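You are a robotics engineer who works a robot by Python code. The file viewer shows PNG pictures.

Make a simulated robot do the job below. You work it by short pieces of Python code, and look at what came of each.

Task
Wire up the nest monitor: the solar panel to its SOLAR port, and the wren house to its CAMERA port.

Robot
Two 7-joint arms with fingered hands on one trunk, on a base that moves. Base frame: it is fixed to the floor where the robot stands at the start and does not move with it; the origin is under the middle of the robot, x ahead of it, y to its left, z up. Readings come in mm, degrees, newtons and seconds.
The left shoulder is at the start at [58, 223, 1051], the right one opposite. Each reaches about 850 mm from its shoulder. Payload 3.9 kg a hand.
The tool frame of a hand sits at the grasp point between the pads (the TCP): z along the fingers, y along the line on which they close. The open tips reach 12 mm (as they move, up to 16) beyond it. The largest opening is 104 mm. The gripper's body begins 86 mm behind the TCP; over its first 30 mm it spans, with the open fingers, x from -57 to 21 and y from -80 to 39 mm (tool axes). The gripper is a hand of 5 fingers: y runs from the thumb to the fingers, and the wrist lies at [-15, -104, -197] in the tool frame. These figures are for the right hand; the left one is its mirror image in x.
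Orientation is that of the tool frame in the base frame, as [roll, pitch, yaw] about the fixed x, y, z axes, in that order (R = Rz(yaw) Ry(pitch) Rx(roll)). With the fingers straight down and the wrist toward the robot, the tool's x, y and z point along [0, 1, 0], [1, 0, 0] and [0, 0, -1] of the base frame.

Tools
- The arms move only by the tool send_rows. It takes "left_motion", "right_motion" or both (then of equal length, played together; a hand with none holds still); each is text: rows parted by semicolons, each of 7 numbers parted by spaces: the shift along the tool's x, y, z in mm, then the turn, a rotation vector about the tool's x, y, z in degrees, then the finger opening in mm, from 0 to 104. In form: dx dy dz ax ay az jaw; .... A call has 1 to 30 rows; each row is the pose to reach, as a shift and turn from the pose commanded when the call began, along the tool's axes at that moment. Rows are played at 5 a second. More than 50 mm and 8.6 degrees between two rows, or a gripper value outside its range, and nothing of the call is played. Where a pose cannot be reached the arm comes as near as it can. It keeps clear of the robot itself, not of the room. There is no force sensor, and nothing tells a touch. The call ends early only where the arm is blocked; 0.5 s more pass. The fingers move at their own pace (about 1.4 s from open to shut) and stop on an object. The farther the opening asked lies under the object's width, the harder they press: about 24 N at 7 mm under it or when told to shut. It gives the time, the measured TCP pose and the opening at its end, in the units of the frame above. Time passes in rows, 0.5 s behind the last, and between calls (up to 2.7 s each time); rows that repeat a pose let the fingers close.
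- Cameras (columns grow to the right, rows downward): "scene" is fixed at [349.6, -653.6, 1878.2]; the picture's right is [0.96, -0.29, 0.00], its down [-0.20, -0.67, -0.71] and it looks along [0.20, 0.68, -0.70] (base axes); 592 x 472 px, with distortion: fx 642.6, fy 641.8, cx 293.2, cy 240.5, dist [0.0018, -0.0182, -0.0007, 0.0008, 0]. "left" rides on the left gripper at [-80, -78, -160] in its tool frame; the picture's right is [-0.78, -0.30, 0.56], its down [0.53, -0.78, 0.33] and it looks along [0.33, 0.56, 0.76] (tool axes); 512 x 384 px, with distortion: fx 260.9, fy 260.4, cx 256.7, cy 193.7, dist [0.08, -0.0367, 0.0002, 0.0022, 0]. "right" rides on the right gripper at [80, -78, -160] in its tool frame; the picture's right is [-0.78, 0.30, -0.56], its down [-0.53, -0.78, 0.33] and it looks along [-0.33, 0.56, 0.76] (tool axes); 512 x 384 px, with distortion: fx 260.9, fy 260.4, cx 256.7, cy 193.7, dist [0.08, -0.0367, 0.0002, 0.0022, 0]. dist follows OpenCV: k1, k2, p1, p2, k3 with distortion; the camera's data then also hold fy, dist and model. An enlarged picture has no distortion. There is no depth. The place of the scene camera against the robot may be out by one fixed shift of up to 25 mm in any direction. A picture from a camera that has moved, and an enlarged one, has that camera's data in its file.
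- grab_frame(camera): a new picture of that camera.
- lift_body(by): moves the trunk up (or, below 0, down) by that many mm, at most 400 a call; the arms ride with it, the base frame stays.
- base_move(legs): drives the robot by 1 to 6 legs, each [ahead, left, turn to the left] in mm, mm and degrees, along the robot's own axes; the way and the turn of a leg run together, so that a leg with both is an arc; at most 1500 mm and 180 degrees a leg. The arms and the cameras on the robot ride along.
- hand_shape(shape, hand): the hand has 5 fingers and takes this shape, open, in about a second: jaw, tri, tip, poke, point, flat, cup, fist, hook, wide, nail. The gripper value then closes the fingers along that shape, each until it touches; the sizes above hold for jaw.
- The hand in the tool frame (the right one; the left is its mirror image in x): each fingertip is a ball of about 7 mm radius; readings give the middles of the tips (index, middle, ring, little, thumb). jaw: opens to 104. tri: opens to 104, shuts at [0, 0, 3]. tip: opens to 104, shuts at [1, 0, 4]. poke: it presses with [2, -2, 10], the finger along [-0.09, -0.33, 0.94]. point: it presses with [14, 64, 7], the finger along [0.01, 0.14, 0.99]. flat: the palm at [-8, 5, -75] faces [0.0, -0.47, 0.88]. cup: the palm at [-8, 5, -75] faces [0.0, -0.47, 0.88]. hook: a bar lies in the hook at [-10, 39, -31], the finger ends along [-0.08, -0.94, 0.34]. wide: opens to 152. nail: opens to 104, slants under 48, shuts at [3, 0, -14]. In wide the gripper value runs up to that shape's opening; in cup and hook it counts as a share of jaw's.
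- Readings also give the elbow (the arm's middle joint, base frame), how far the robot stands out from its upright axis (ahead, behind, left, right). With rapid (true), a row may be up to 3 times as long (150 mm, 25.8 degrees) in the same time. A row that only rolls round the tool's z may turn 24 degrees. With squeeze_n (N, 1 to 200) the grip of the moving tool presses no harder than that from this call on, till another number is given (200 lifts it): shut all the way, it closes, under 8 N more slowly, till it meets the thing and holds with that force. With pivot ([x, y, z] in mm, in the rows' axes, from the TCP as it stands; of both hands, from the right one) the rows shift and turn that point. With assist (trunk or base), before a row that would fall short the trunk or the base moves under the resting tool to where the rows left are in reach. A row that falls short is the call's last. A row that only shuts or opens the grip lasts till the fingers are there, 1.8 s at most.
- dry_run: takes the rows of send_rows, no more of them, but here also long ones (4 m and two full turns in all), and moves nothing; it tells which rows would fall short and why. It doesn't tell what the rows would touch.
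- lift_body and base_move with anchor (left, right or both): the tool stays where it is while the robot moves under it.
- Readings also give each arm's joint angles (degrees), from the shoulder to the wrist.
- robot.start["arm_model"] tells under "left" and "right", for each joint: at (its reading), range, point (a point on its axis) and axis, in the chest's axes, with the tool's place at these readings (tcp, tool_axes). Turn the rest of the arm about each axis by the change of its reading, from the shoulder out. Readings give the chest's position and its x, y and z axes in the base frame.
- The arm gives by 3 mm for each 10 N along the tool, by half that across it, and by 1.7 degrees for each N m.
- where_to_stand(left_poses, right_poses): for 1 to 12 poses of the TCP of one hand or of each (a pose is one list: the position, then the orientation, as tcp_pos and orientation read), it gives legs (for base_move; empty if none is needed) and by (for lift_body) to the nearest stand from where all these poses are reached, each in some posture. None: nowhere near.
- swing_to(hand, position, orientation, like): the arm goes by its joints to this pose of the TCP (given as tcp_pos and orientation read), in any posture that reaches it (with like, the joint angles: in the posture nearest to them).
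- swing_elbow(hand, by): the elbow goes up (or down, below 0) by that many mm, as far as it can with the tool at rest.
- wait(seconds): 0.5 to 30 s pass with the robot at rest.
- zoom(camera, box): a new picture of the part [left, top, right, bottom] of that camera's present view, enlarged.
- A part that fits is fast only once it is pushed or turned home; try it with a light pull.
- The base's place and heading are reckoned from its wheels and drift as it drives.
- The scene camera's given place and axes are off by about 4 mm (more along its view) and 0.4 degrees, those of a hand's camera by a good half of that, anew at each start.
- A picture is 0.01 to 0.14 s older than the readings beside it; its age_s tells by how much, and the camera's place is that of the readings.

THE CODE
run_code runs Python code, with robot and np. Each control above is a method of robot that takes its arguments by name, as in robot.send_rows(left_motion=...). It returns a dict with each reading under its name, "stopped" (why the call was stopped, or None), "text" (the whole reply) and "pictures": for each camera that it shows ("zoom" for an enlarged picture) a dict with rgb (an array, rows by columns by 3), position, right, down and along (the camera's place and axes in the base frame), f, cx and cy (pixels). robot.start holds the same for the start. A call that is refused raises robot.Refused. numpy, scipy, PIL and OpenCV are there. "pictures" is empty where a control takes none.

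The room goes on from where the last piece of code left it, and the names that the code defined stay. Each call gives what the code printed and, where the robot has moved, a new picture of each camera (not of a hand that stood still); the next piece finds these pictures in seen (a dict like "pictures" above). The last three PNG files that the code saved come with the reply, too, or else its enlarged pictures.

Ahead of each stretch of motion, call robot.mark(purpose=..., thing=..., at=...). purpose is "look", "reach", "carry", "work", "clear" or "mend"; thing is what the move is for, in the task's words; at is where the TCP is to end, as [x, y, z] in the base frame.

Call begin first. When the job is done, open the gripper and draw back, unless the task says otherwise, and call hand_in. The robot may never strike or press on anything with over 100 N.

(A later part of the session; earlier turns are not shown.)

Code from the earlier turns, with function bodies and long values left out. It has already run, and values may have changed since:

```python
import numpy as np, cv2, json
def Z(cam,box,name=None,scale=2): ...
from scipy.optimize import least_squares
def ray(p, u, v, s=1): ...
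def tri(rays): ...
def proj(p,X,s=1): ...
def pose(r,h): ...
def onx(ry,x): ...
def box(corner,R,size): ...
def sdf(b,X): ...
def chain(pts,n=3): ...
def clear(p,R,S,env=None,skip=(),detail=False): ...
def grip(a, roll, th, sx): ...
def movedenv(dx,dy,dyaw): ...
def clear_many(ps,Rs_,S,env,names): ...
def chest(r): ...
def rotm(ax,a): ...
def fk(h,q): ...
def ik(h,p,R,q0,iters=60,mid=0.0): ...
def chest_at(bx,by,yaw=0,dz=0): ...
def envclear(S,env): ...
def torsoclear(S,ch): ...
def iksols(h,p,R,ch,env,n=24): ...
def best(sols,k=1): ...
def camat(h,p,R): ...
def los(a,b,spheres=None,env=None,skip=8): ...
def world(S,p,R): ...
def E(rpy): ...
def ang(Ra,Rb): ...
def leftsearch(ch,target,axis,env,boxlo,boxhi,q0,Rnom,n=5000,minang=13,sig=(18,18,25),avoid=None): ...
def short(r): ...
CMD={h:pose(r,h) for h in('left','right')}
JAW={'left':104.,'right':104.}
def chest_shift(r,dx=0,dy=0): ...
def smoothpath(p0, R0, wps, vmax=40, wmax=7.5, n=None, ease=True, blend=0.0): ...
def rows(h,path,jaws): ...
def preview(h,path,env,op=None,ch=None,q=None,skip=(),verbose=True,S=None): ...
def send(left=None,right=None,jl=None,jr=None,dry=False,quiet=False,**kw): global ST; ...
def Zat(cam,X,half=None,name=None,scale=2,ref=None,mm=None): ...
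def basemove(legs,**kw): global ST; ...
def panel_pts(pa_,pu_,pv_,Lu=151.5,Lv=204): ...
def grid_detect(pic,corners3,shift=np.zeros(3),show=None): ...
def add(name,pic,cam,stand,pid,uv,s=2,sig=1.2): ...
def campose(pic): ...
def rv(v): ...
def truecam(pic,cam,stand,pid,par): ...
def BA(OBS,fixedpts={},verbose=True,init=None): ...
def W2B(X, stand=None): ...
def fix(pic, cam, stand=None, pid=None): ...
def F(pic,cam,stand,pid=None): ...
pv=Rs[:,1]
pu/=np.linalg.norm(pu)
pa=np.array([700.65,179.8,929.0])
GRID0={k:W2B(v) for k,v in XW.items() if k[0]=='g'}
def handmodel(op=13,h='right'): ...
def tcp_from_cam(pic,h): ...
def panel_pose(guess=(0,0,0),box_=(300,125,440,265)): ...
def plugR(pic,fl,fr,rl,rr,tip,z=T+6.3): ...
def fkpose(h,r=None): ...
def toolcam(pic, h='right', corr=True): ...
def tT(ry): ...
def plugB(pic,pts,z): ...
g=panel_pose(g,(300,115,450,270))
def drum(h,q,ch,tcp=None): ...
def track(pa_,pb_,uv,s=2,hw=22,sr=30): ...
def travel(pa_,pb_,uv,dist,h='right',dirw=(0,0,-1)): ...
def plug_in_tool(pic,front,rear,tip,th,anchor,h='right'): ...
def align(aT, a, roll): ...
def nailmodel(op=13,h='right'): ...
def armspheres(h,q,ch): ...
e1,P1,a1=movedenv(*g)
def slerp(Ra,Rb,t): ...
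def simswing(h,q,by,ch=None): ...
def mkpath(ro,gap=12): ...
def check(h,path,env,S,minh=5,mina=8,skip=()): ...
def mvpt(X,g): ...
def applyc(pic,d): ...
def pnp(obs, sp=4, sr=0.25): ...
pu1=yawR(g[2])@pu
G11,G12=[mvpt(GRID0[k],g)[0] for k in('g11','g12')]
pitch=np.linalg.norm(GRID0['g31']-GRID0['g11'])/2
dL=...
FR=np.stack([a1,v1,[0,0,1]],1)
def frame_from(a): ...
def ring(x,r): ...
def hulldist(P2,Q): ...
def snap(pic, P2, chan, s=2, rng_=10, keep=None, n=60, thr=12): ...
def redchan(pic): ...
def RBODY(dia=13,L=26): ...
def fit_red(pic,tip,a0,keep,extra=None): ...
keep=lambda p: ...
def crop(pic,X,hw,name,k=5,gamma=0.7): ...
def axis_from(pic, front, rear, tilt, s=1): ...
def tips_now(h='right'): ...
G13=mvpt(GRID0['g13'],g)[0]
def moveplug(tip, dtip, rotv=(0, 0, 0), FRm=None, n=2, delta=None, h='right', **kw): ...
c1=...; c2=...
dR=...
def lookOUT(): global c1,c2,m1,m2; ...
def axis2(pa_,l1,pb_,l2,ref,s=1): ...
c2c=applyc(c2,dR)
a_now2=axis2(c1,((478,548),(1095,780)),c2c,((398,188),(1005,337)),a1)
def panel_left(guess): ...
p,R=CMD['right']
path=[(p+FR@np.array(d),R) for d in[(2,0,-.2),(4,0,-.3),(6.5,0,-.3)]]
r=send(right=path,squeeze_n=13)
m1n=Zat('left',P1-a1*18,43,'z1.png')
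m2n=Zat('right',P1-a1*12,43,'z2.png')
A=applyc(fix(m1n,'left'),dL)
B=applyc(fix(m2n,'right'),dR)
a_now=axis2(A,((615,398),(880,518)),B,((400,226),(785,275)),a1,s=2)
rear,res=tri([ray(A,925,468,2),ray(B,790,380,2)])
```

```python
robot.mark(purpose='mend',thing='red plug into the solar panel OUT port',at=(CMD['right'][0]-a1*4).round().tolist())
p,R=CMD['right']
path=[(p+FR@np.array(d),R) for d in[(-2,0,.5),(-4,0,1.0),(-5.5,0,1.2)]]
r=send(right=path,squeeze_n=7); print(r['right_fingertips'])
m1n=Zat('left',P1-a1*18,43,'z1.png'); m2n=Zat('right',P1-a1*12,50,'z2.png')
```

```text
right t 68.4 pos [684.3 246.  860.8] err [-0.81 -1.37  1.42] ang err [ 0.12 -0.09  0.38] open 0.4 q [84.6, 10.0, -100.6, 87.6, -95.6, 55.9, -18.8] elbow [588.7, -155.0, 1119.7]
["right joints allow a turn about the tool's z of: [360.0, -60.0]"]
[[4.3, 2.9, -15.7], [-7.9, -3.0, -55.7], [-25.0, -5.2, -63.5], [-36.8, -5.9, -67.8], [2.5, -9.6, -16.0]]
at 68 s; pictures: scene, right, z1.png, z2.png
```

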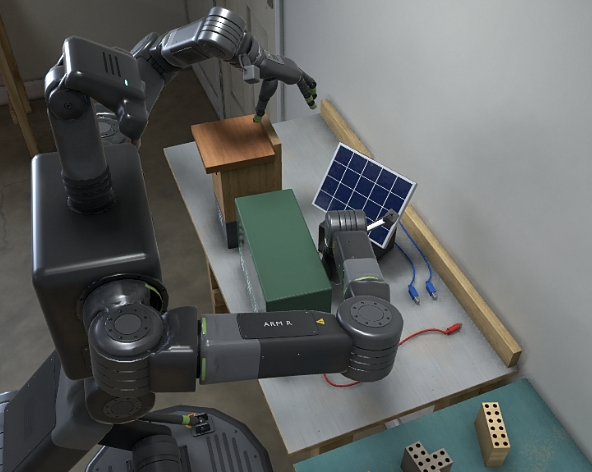

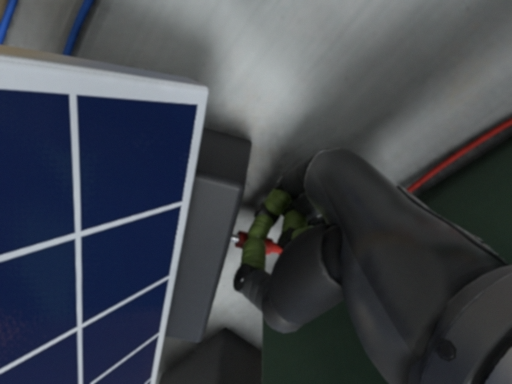

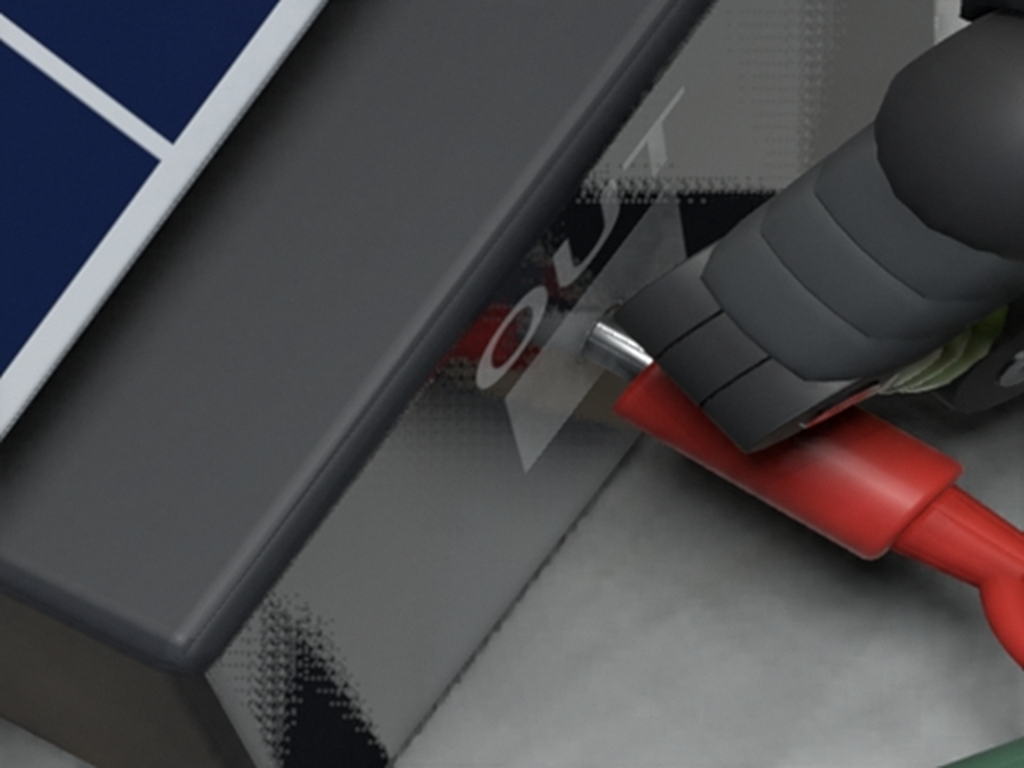

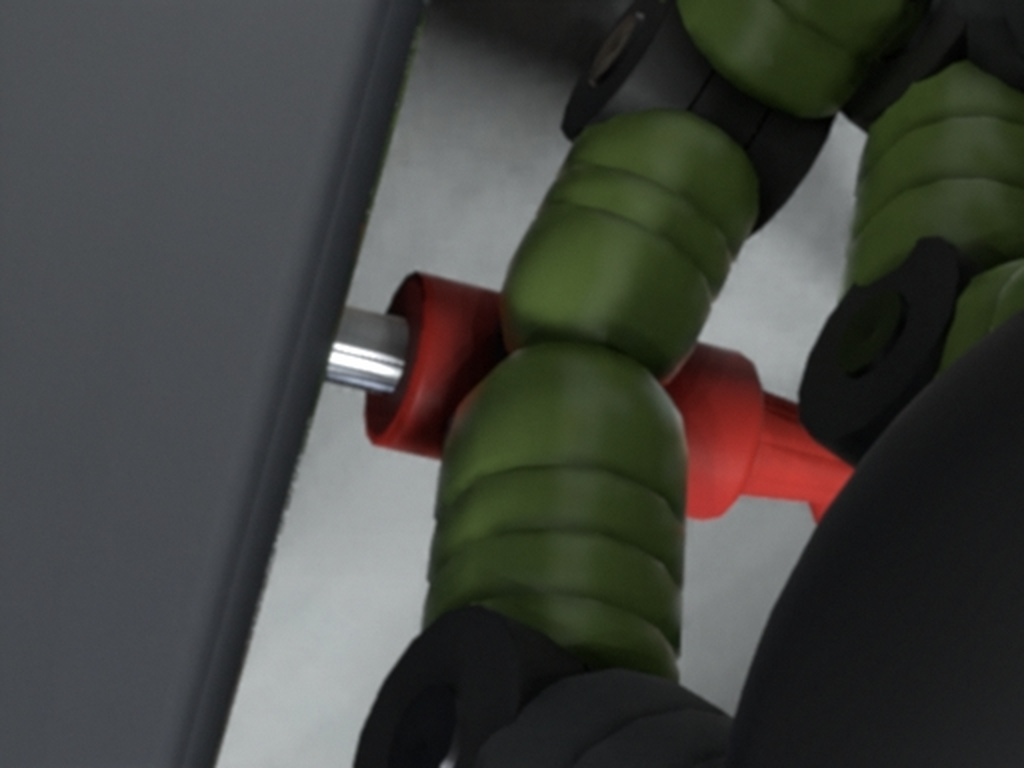

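```python
m1n=Zat('left',P1-a1*22,43,'z1.png'); m2n=Zat('right',P1-a1*16,55,'z2.png'); lw=Z('left',[400,140,512,300],'z3.png')
print(m1n['position'],m2n['position'])
```

```text
[ 548.8  309.  1279.7] [ 761.2  158.1 1018.2]
at 68 s; pictures: z1.png, z2.png, z3.png
```

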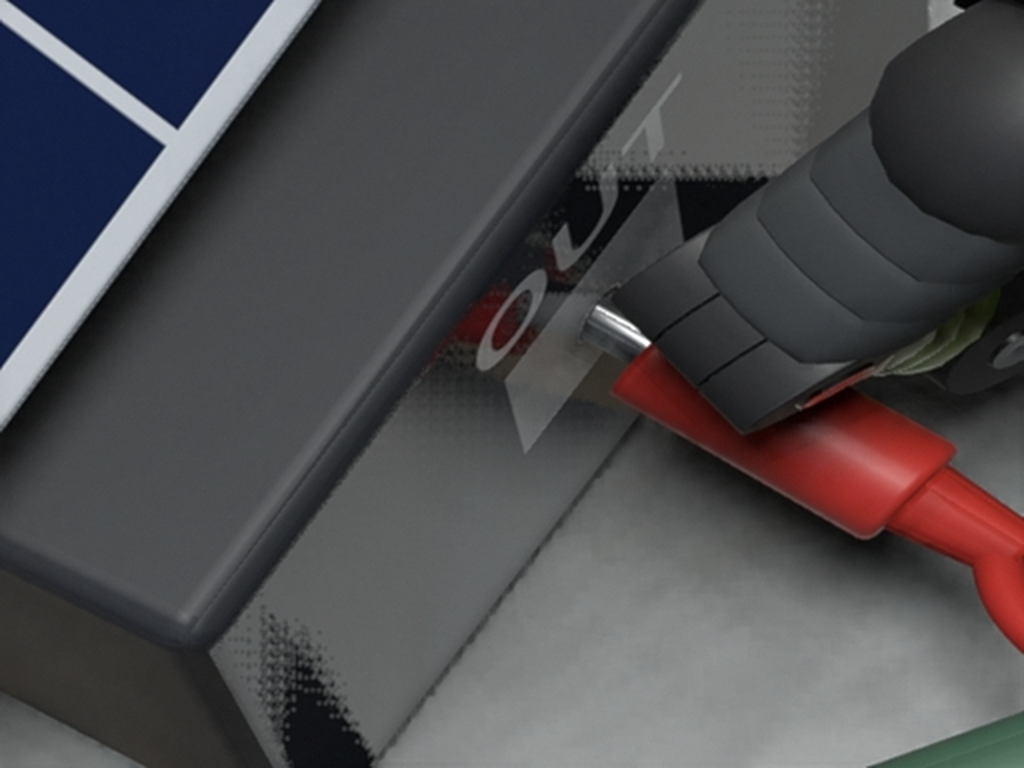

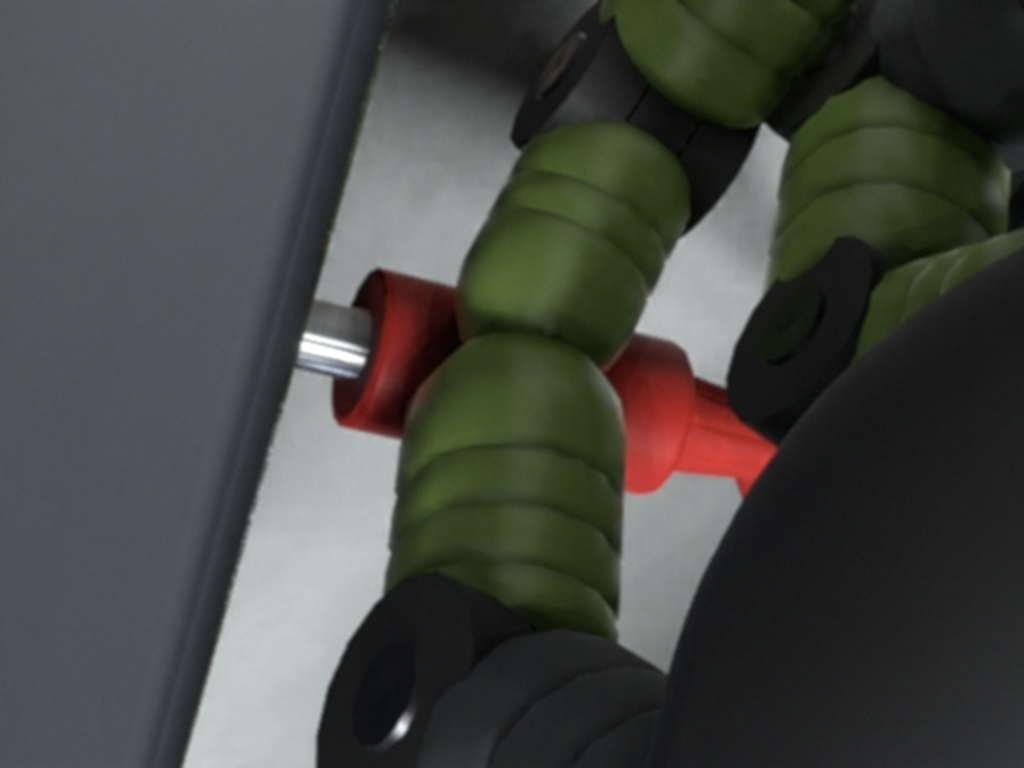

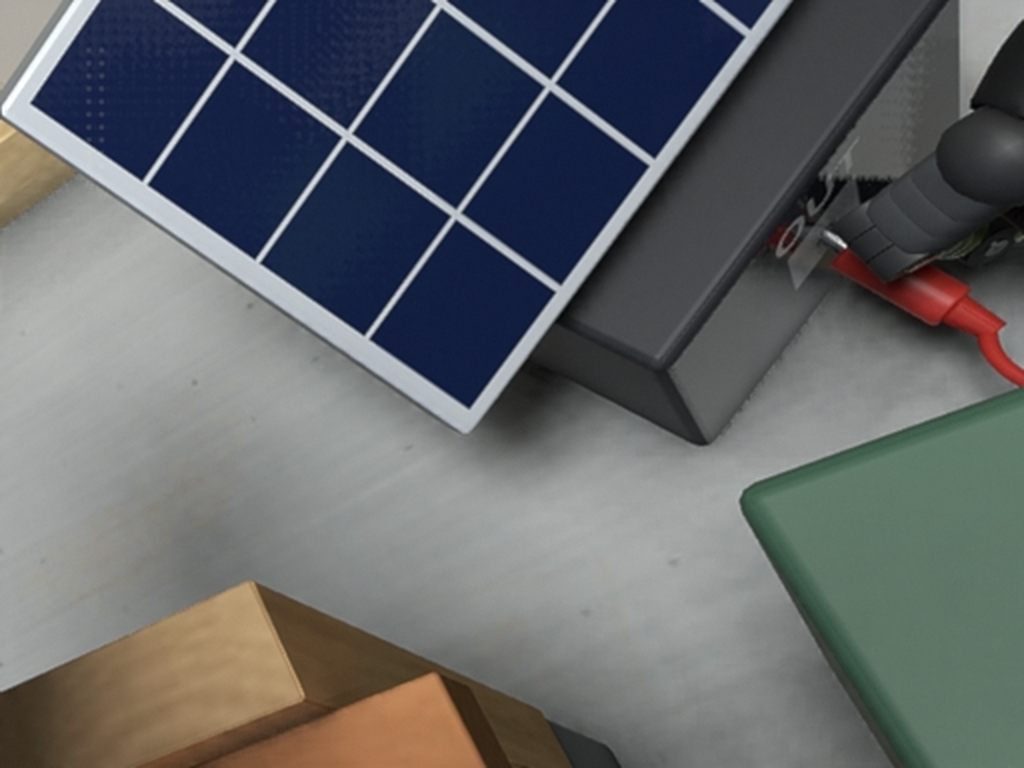

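```python
def relock_left():
    global dL
    GL=fix(Z('left',[290,10,512,250]),'left'); dl=grid_detect(applyc(GL,dL),mvpt(panel_pts(pa,pu,pv,150,200),g))
    def fun(d): return np.r_[np.concatenate([(proj(applyc(GL,d),mvpt(GRID0['g%d%d'%k],g))[0]-v)/0.3 for k,v in dl.items()]),d[:3]/3,d[3:]/.2]
    dL=least_squares(fun,dL).x; print('dL',dL,len(dl))
g2_=panel_pose(g,(300,115,450,270)); relock_left()
A=applyc(fix(m1n,'left'),dL); print('port px',proj(A,P1,2))
gr=Z('right',[0,110,290,384],'z1.png'); GR=fix(gr,'right')
print([proj(applyc(GR,dR),X,2) for X in(G11,G12)])
```

```text
panel dx,dy,yaw [22.57, -1.72, 23.91] n 8 rms px 0.05
dL [ 0.16  1.36  0.66 -0.06  0.02 -0.07] 12
port px [[599.83 311.49]]
[array([[219.75, 342.25]]), array([[227.6 , 599.32]])]
at 68 s; pictures: z1.png
```

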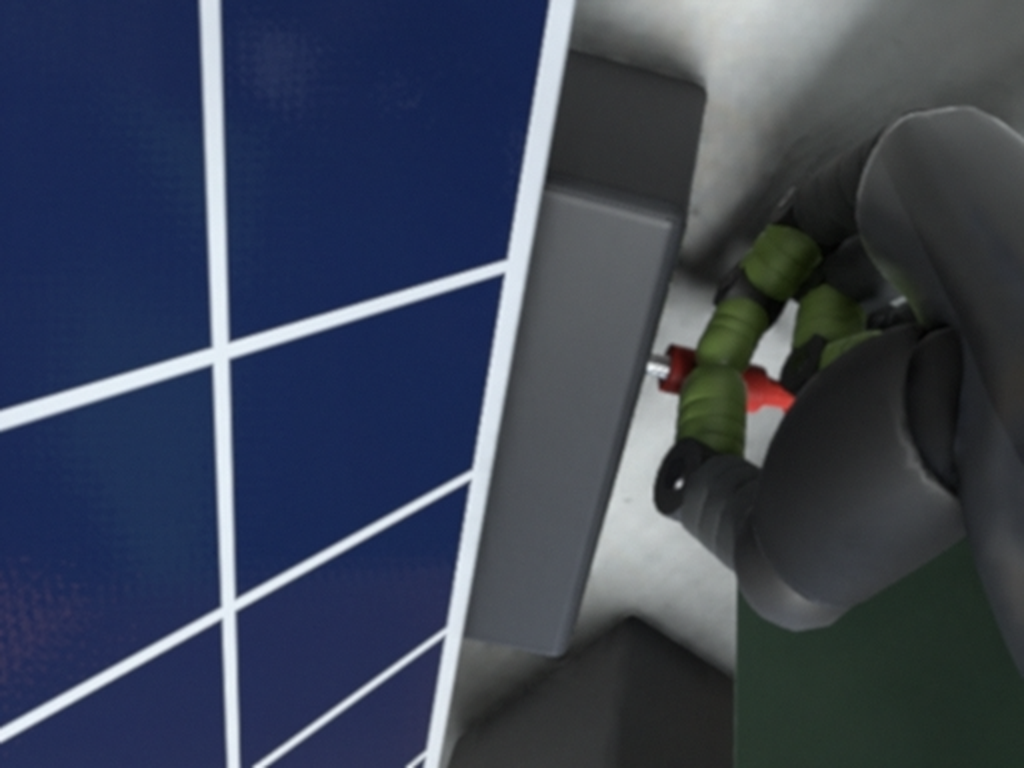

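```python
dR=pnp([(GR,G11,(221,353),2,1.5),(GR,G12,(228,606),2,1.5),(GR,G11-pu1*(pitch-1),(507,266),2,2.5),(GR,G12-pu1*(pitch-1),(473,475),2,2.5),(GR,G13-pu1*(pitch-1),(446,631),2,2.5)])
B=applyc(fix(m2n,'right'),dR)
a_now=axis2(A,((614,390),(860,535)),B,((385,270),(675,342)),a1,s=2); print(np.degrees(np.arcsin(a_now@FR))[1:])
rear,res=tri([ray(A,912,492,2),ray(B,662,418,2)]); print('rear',(rear-P1)@FR,res,'tip',(rear+a_now*34-P1)@FR)
pc,Rc=tcp_from_cam(B,'right'); DEL=CMD['right'][0]-pc; print('DEL',DEL,'grip pt in tool',Rc.T@(rear+a_now*10-pc))
_hm=handmodel
def tipmodel(op=13,h='right'):
    t=(op-13)/90
    I=(1-t)*np.array([(9,28,-78,12),(4,33,-34,10),(2,24,-9,8),(1,12,4.5,7)])+t*np.array([(9,28,-78,12),(5,43,-38,10),(3,52,-13,8),(0.4,58,3,7)])
    Th=(1-t)*np.array([(2,-28,-88,17),(0,-24,-62,15),(0,-23,-44,11),(0,-19,-16,9),(0,-12,3,7.5)])+t*np.array([(2,-28,-88,17),(0,-35,-64,15),(0,-43,-46,11),(0,-55,-19,9),(0,-59,2,7.5)])
    S=np.array(chain(I)+chain(Th)+nailmodel(13).tolist()[23:],float)
    if h=='left': S[:,0]*=-1
    return S
GT=np.array([0.7,0,3.7])
Gp=rear+a_now*9.5; Gs=P1-a1*22; Gf=P1-a1*15.5
St=tipmodel(13); So=tipmodel(28)
for ro in(45,50,55,60,65,70):
    for th in(8,12,16,20):
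        R=grip(a1,ro,th,1)
        print(ro,th,'mis',np.degrees(np.arcsin(R[:,1]@a_now)).round(),clear(Gp-R@GT,R,So,e1)[:2],clear(Gs-R@GT,R,St,e1)[:2],clear(Gf-R@GT,R,St,e1)[:2],'dang',ang(R,Rc).round())
```

```text
corr [-1.89 -0.99 -1.07 -0.07 -0.1  -0.1 ] res [ 0.2 -0.6  0.5  0.9 -0.6  0.  -0.7 -0.4 -0.2 -0.1]
[-7.4  10.49]
rear [-30.7    4.09  -5.61] [0.0, 0.0] tip [ 2.44 -0.29  0.58]
DEL [ 1.72  2.71 -2.76] grip pt in tool [-3.55  0.12 -2.84]
45 8 mis -2.0 (13.1, 'sbase') (13.7, 'sbase') (7.2, 'sbase') dang 21.0
45 12 mis -2.0 (14.1, 'sbase') (14.5, 'sbase') (8.0, 'sbase') dang 19.0
45 16 mis -2.0 (6.4, 'monitor') (7.4, 'monitor') (8.0, 'sbase') dang 17.0
45 20 mis -2.0 (-3.9, 'monitor') (-2.9, 'monitor') (2.7, 'monitor') dang 16.0
50 8 mis -3.0 (13.1, 'sbase') (13.7, 'sbase') (7.3, 'sbase') dang 19.0
50 12 mis -3.0 (14.1, 'sbase') (14.5, 'sbase') (8.0, 'sbase') dang 16.0
50 16 mis -3.0 (13.3, 'monitor') (14.4, 'monitor') (8.0, 'sbase') dang 14.0
50 20 mis -3.0 (2.9, 'monitor') (3.9, 'monitor') (7.9, 'sbase') dang 12.0
55 8 mis -4.0 (13.1, 'sbase') (13.8, 'sbase') (7.3, 'sbase') dang 17.0
55 12 mis -4.0 (14.1, 'sbase') (14.5, 'sbase') (8.0, 'sbase') dang 14.0
55 16 mis -4.0 (14.1, 'sbase') (14.5, 'sbase') (8.0, 'sbase') dang 11.0
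55 20 mis -4.0 (6.5, 'monitor') (9.6, 'monitor') (7.9, 'sbase') dang 9.0
60 8 mis -5.0 (13.1, 'sbase') (13.8, 'sbase') (7.3, 'sbase') dang 17.0
60 12 mis -5.0 (14.1, 'sbase') (14.5, 'sbase') (8.0, 'sbase') dang 14.0
60 16 mis -5.0 (14.1, 'sbase') (14.5, 'sbase') (8.0, 'sbase') dang 11.0
60 20 mis -5.0 (9.4, 'monitor') (12.0, 'monitor') (7.9, 'sbase') dang 9.0
65 8 mis -6.0 (13.1, 'sbase') (13.8, 'sbase') (7.3, 'sbase') dang 18.0
65 12 mis -6.0 (14.1, 'sbase') (14.5, 'sbase') (8.0, 'sbase') dang 15.0
65 16 mis -6.0 (14.1, 'sbase') (14.5, 'sbase') (8.0, 'sbase') dang 12.0
65 20 mis -6.0 (13.9, 'monitor') (14.4, 'sbase') (7.9, 'sbase') dang 11.0
70 8 mis -7.0 (12.3, 'table') (13.7, 'sbase') (7.2, 'sbase') dang 21.0
70 12 mis -7.0 (12.2, 'table') (14.5, 'sbase') (8.0, 'sbase') dang 18.0
70 16 mis -7.0 (12.2, 'table') (14.5, 'sbase') (8.0, 'sbase') dang 16.0
70 20 mis -7.0 (12.1, 'table') (14.4, 'sbase') (7.9, 'sbase') dang 14.0
at 68 s; pictures: none, as the robot has not moved
```

```python
RT=grip(a1,58,15,1); DR=CMD['right'][1]@Rc.T
pback=Gp-RT@GT-RT[:,2]*45+[0,0,12]
p,R=CMD['right']
path=smoothpath(p,R,[(p-R[:,2]*12+[0,0,3],R),(pback+DEL,DR@RT)],vmax=14,wmax=4,blend=0.7)
print(clear(pback,RT,tipmodel(104),e1,detail=True))
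S=nailmodel(9)
if check('right',[(a-DEL,b) for a,b in path],e1,S,minh=3,mina=5):
    r=send(right=path); print(r['right_fingertips'])
    m1n=Zat('left',P1-a1*22,43,'z1.png'); m2n=Zat('right',P1-a1*16,55,'z2.png')
```

```text
{'monitor': (34.8, [-40.0, -36.0, -108.0]), 'sbase': (27.2, [0.0, 59.0, 3.0]), 'panel': (51.8, [0.0, -60.0, 2.0]), 'wren': (142.8, [0.0, -60.0, 2.0]), 'roof': (173.4, [0.0, -60.0, 2.0]), 'table': (21.3, [0.0, 59.0, 3.0]), 'rail': (181.6, [9.0, 22.0, -88.0]), 'wall': (135.6, [83.0, -86.0, -168.0]), 'teal': (267.8, [-16.0, 22.0, -88.0]), 'bricks': (269.5, [-15.0, -104.0, -197.0])}
check right True n 6 ik True hand (10.0, 'sbase', [2.0, -38.0, -21.0], 0) arm (17.4, 'monitor', 0) margin 34 torso 151.6 q_end [ 87.  18. -97.  91. -89.  59. -36.] elbow [ 581. -202. 1137.]
right t 70.1 pos [688.9 202.4 898. ] err [-0.76 -0.85  0.83] ang err [-0.18  0.03  0.19] open 0.2 q [87.3, 17.9, -97.3, 91.4, -88.9, 59.0, -36.6] elbow [582.9, -202.8, 1137.6]
["right joints allow a turn about the tool's z of: [360.0, -230.0]"]
[[4.4, 3.1, -14.4], [-8.5, -2.4, -58.8], [-24.4, -4.4, -65.4], [-36.9, -5.0, -71.0], [3.5, -7.6, -15.4]]
at 70 s; pictures: scene, right, z1.png, z2.png
```

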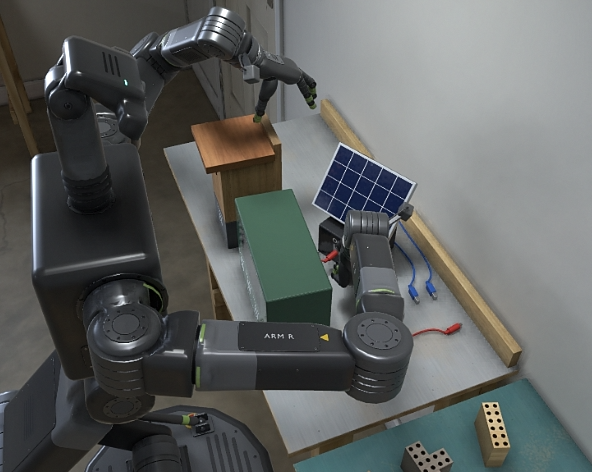

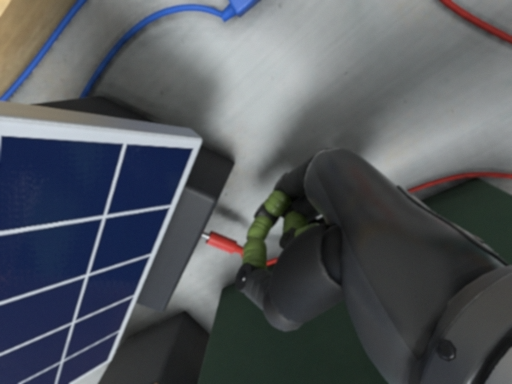

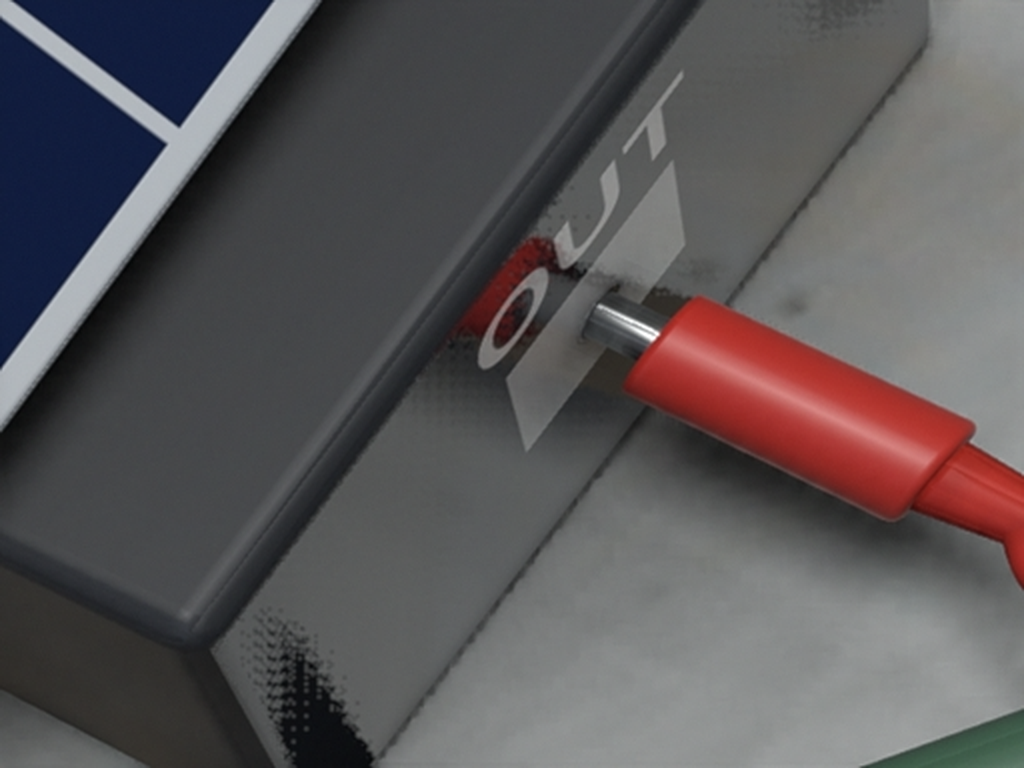

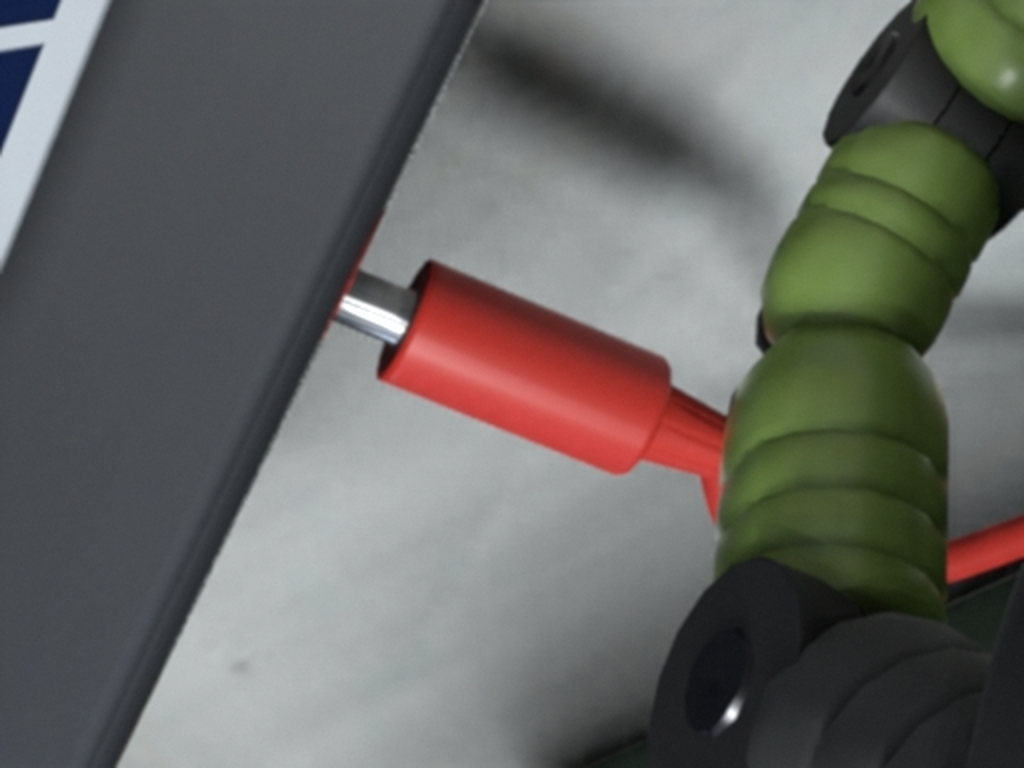

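```python
relock_left(); A=applyc(fix(m1n,'left'),dL)
s3=Z('scene',[305,225,365,280],'z3.png'); S3=fix(s3,'scene')
B=fix(m2n,'right')
a_now=axis2(A,((626,385),(885,517)),B,((380,378),(618,472)),a1,s=2); print(np.degrees(np.arcsin(a_now@FR))[1:])
print('right cam offset',[ (tri([ray(A,*u,2),ray(B,*v,2)])[0]-P1)@FR for u,v in(((662,343),(405,320)),((935,472),(645,418)))])
r=robot.hand_shape(shape='tip',hand='right'); ST=r; JAW['right']=104; print(r['right_fingertips'])
Gp=P1-a_now*(6+15.5); print((Gp-P1)@FR)
pre=Gp-RT@GT-RT[:,2]*15
path=smoothpath(*CMD['right'],[(pre+DEL,DR@RT)],n=7)
jaws=[80,60,45,32,28,28,28]
for (p,R),j in zip(path,[104,95,80,65,50,36,28]): print(clear(p-DEL,R,tipmodel(j),e1))
```

```text
dL [ 0.21  1.37  0.72 -0.06  0.02 -0.07] 12
[-4.03  8.36]
right cam offset [array([-5.06,  0.47, -2.27]), array([-30.59,   1.88,  -5.26])]
[[0.0, 57.0, 3.2], [-9.2, -4.7, -47.2], [-23.9, -7.7, -57.4], [-36.7, -8.3, -64.8], [0.9, -54.8, 3.0]]
[-21.22   1.51  -3.13]
(19.1, 'table', [0.0, 59.0, 3.0])
(18.4, 'table', [0.0, 54.0, 3.0])
(20.2, 'table', [1.0, 46.0, 3.0])
(21.6, 'sbase', [1.0, 39.0, 4.0])
(20.0, 'sbase', [1.0, 31.0, 4.0])
(18.4, 'sbase', [1.0, 24.0, 4.0])
(17.9, 'sbase', [1.0, 20.0, 4.0])
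at 71 s; pictures: scene, right, z3.png
```

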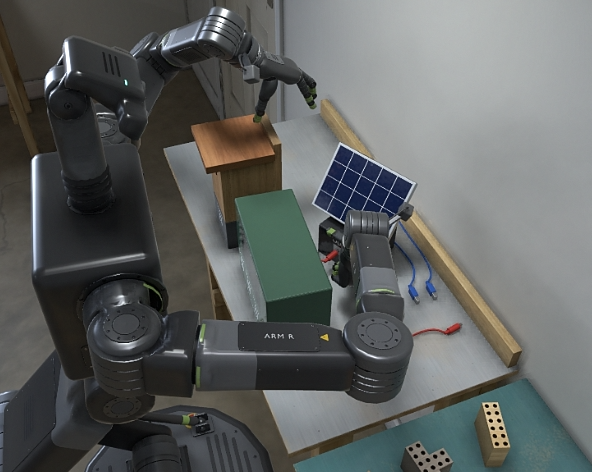

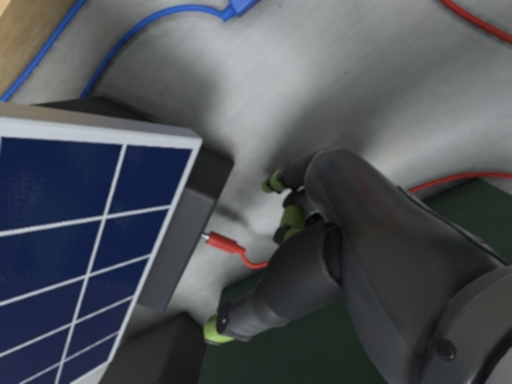

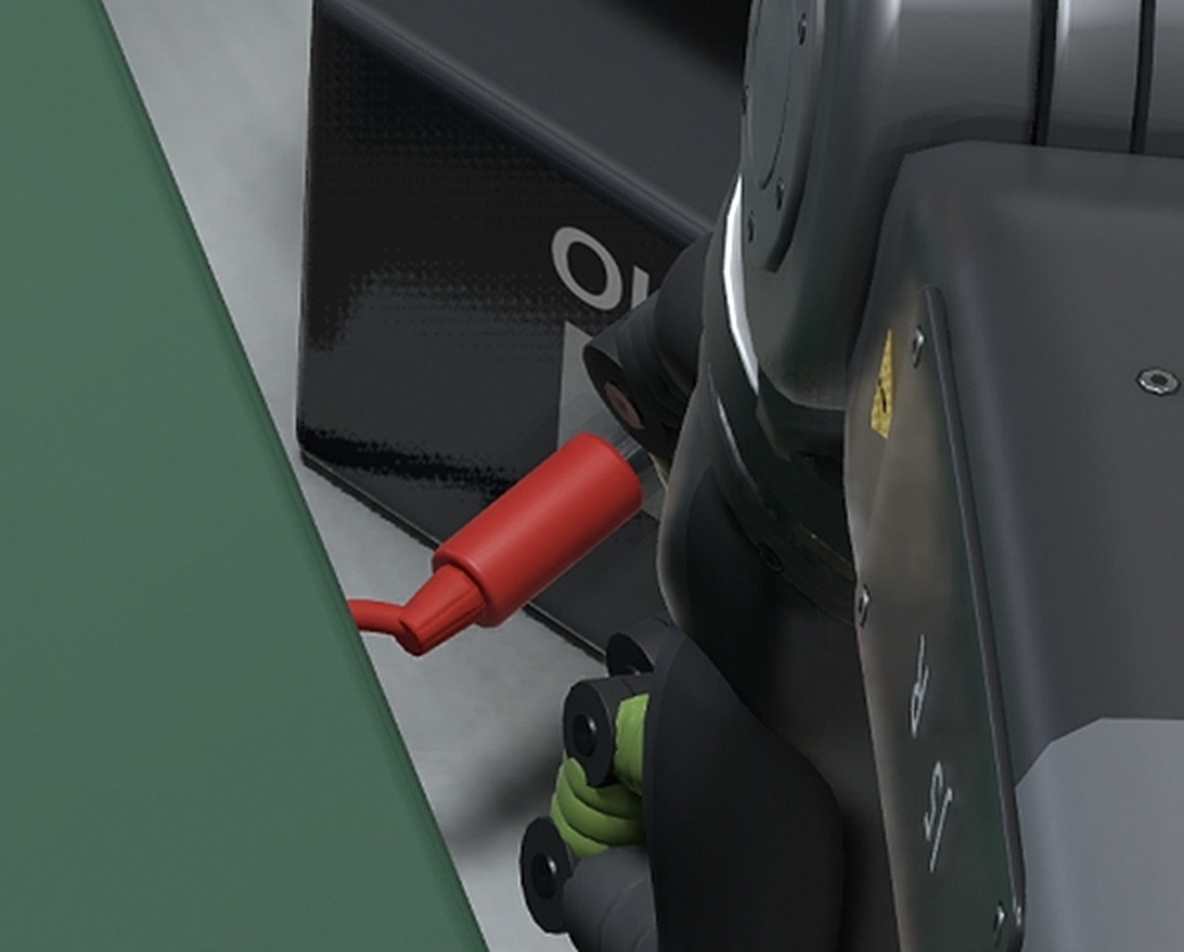

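```python
tg=Gp-RT@GT
path=smoothpath(*CMD['right'],[(tg-RT[:,2]*15+DEL,DR@RT),(tg+DEL,DR@RT)],n=9,blend=0.3)
jaws=[70,50,32,28,28,28,28,28,28]
if check('right',[(a-DEL,b) for a,b in path],e1,tipmodel(28),minh=3,mina=5):
    r=send(right=path,jr=jaws,squeeze_n=15); print(r['right_fingertips'])
    m1n=Zat('left',P1-a1*22,43,'z1.png'); m2n=Zat('right',P1-a1*20,55,'z2.png'); gr=Z('right',[0,110,290,384],'z3.png')
```

```text
check right True n 9 ik True hand (14.0, 'sbase', [1.0, 20.0, 4.0], 8) arm (21.9, 'monitor', 8) margin 35 torso 153.5 q_end [ 84.  12. -99.  87. -92.  56. -34.] elbow [ 585. -167. 1116.]
right t 73.3 pos [683.9 239.2 863.6] err [ 1.71 -0.74  0.7 ] ang err [-0.28 -0.    0.18] open 26.3 q [84.2, 11.5, -100.0, 86.2, -91.8, 55.5, -34.6] elbow [584.7, -166.3, 1119.4]
["right joints allow a turn about the tool's z of: [130.0, -230.0]"]
[[0.0, 21.0, 4.4], [-8.6, -3.4, -47.2], [-24.8, -6.8, -54.6], [-36.2, -7.1, -62.3], [-0.3, -21.2, 2.6]]
at 73 s; pictures: scene, right, z1.png, z2.png, z3.png
```

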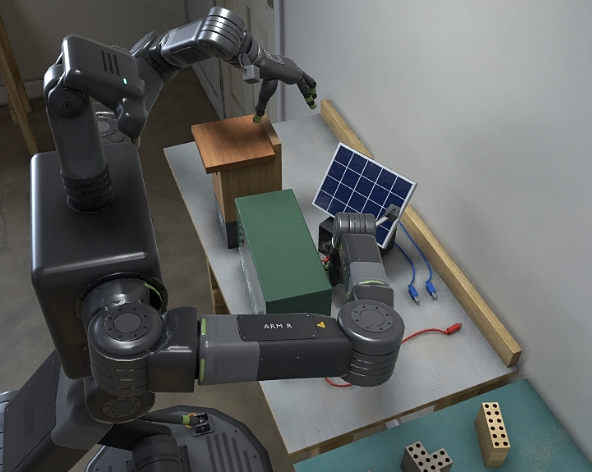

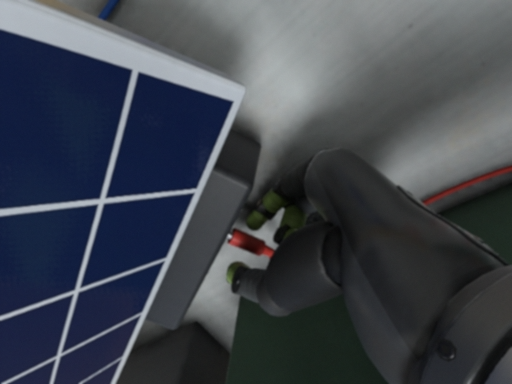

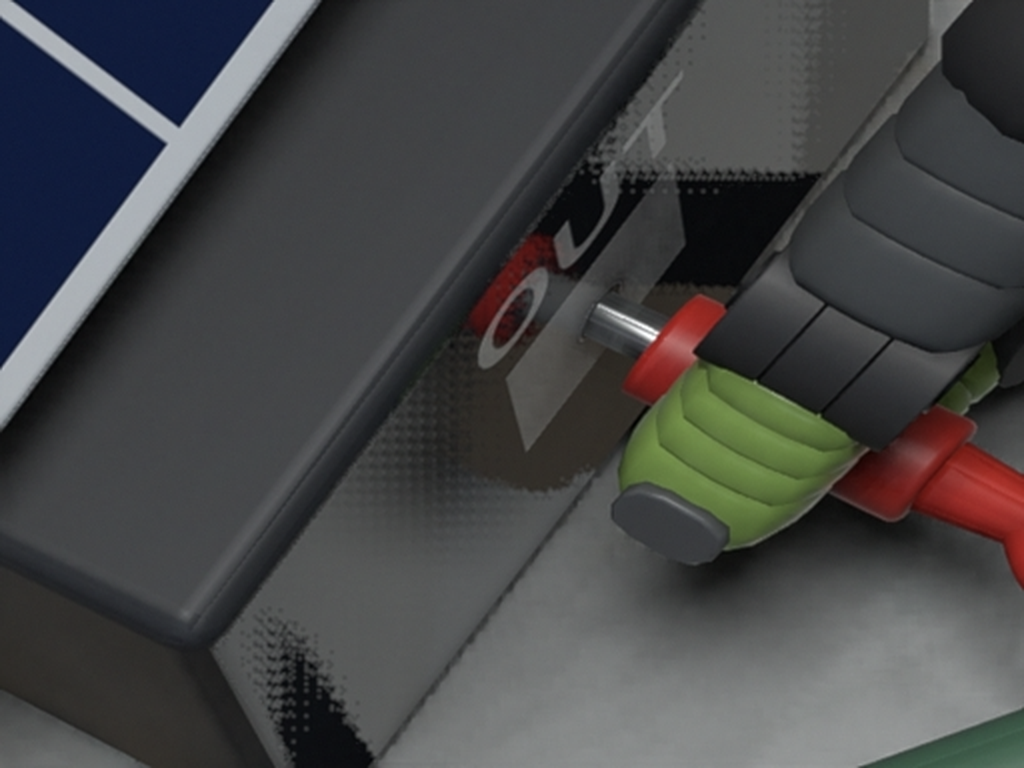

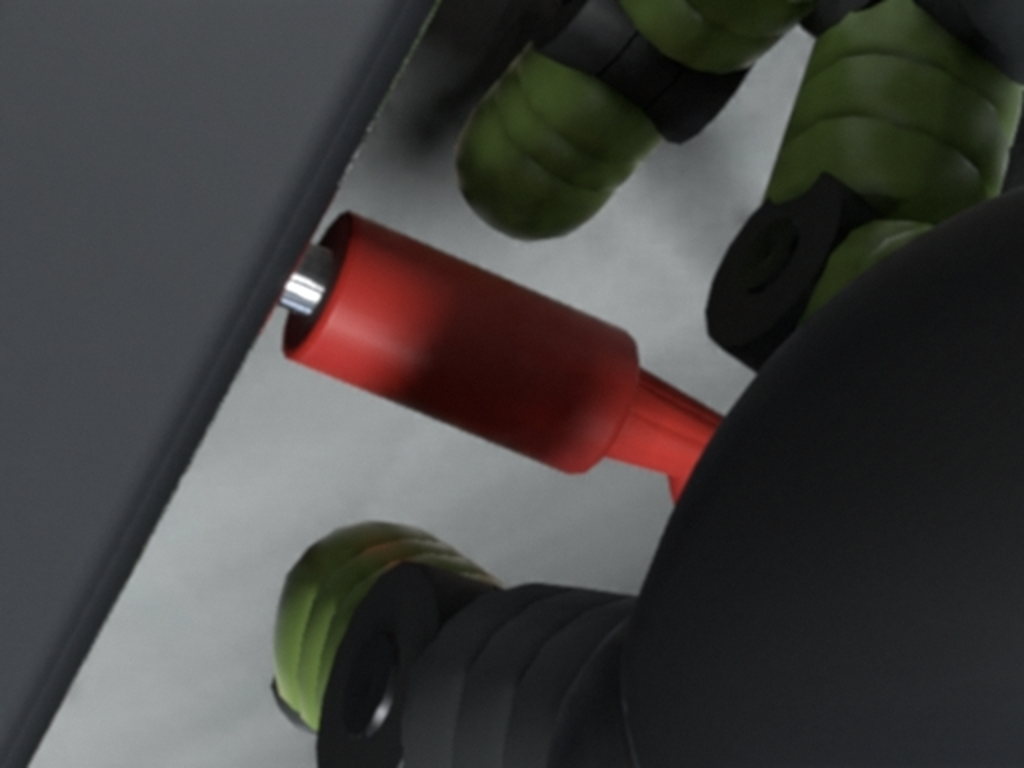

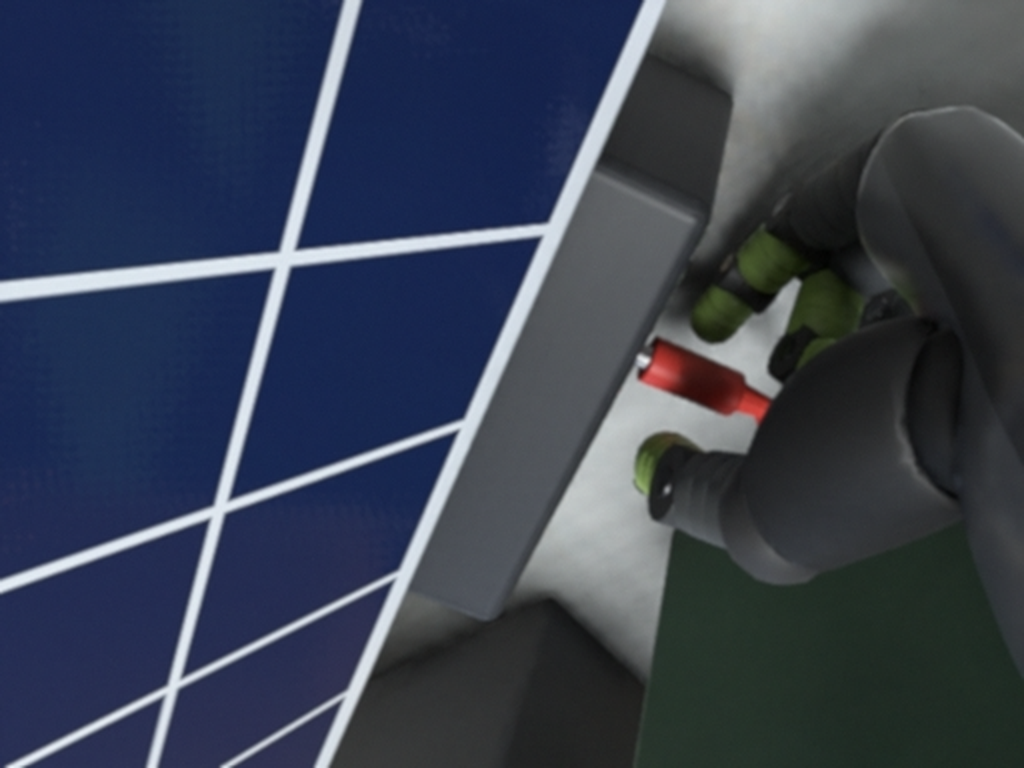

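```python
relock_left(); A=applyc(fix(m1n,'left'),dL); GR=fix(gr,'right')
dR=pnp([(GR,G11,(286,259),2,1.5),(GR,G12,(220,510),2,1.5),(GR,G13,(174,686),2,1.5),(GR,G11-pu1*(pitch-1),(546,230),2,2.5),(GR,G12-pu1*(pitch-1),(462,425),2,2.5),(GR,G13-pu1*(pitch-1),(398,577),2,2.5)])
B=applyc(fix(m2n,'right'),dR)
fr,r1=tri([ray(A,662,343,2),ray(B,318,285,2)]); rear,r2=tri([ray(A,935,472,2),ray(B,603,402,2)]); print((fr-P1)@FR,r1,(rear-P1)@FR,r2)
a_now=(fr-rear)/np.linalg.norm(fr-rear); print(np.degrees(np.arcsin(a_now@FR))[1:],np.linalg.norm(fr-rear))
th_,r3=tri([ray(A,697,478,2),ray(B,362,610,2)]); pc,Rc=tcp_from_cam(B,'right')
print('thumb',(th_-P1)@FR,r3,'in camera-based tool',Rc.T@(th_-pc),'reading',ST['right_fingertips'][4])
Gp=fr-a_now*15.5; print('grip pt in camera-based tool',Rc.T@(Gp-pc))
o,d=ray(B,535,163,2); tcB=Rc.T@(o-pc),Rc.T@d; print('index ray at x=0,1',onx(tcB,0),onx(tcB,1),onx(tcB,-1))
print('DEL',CMD['right'][0]-pc,'read-pc',pose(ST,'right')[0]-pc)
```

```text
dL [ 0.19  1.46  0.63 -0.06  0.02 -0.07] 12
corr [-3.1  -0.79 -0.98 -0.01 -0.07 -0.01] res [ 0.   0.3  0.3 -0.6 -0.3  0.8 -0.2  0.1  0.1 -0.2 -0.1 -0.8]
[-6.03  0.66 -1.22] [0.1, 0.1] [-31.35   1.96  -4.39] [0.1, 0.1]
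[-2.91  7.14] 25.545391818071586
thumb [-18.9   16.43  12.74] [0.1, 0.1] in camera-based tool [  0.86 -21.67   7.52] reading [-0.3, -21.2, 2.6]
grip pt in camera-based tool [-0.35 -0.25  2.79]
index ray at x=0,1 [ 0.   19.23  7.03] [ 1.   18.01  4.94] [-1.   20.44  9.12]
DEL [ 0.95  1.9  -2.22] read-pc [ 2.66  1.16 -1.51]
at 73 s; pictures: 237_zoom.png
```

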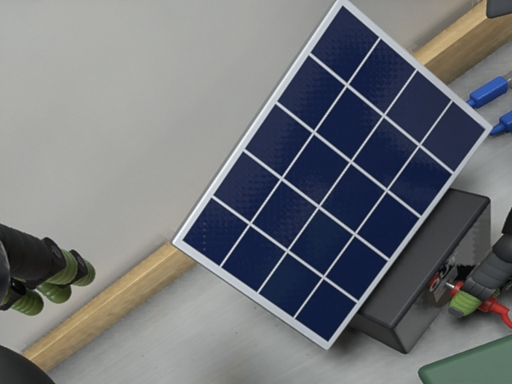

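```python
p,R=CMD['right']; p2=p+R@np.array([-1.7,0.8,-2.5])
r=send(right=[(p2,R)]*4,jr=[24,0,0,0],squeeze_n=14); print(r['right_fingertips'])
m1n=Zat('left',P1-a1*22,43,'z1.png'); m2n=Zat('right',P1-a1*20,55,'z2.png')
```

```text
right t 75.5 pos [682.7 236.1 864.5] err [ 1.47 -0.89  1.23] ang err [-0.28 -0.    0.18] open 9.5 q [84.3, 11.9, -100.0, 86.8, -91.8, 55.6, -34.5] elbow [587.9, -169.4, 1120.3]
["right joints allow a turn about the tool's z of: [360.0, -230.0]"]
[[0.9, 10.9, 4.0], [-8.8, -3.4, -54.5], [-25.9, -6.8, -63.3], [-36.0, -7.4, -67.9], [-0.1, -9.9, 2.7]]
at 76 s; pictures: scene, right, z1.png, z2.png
```

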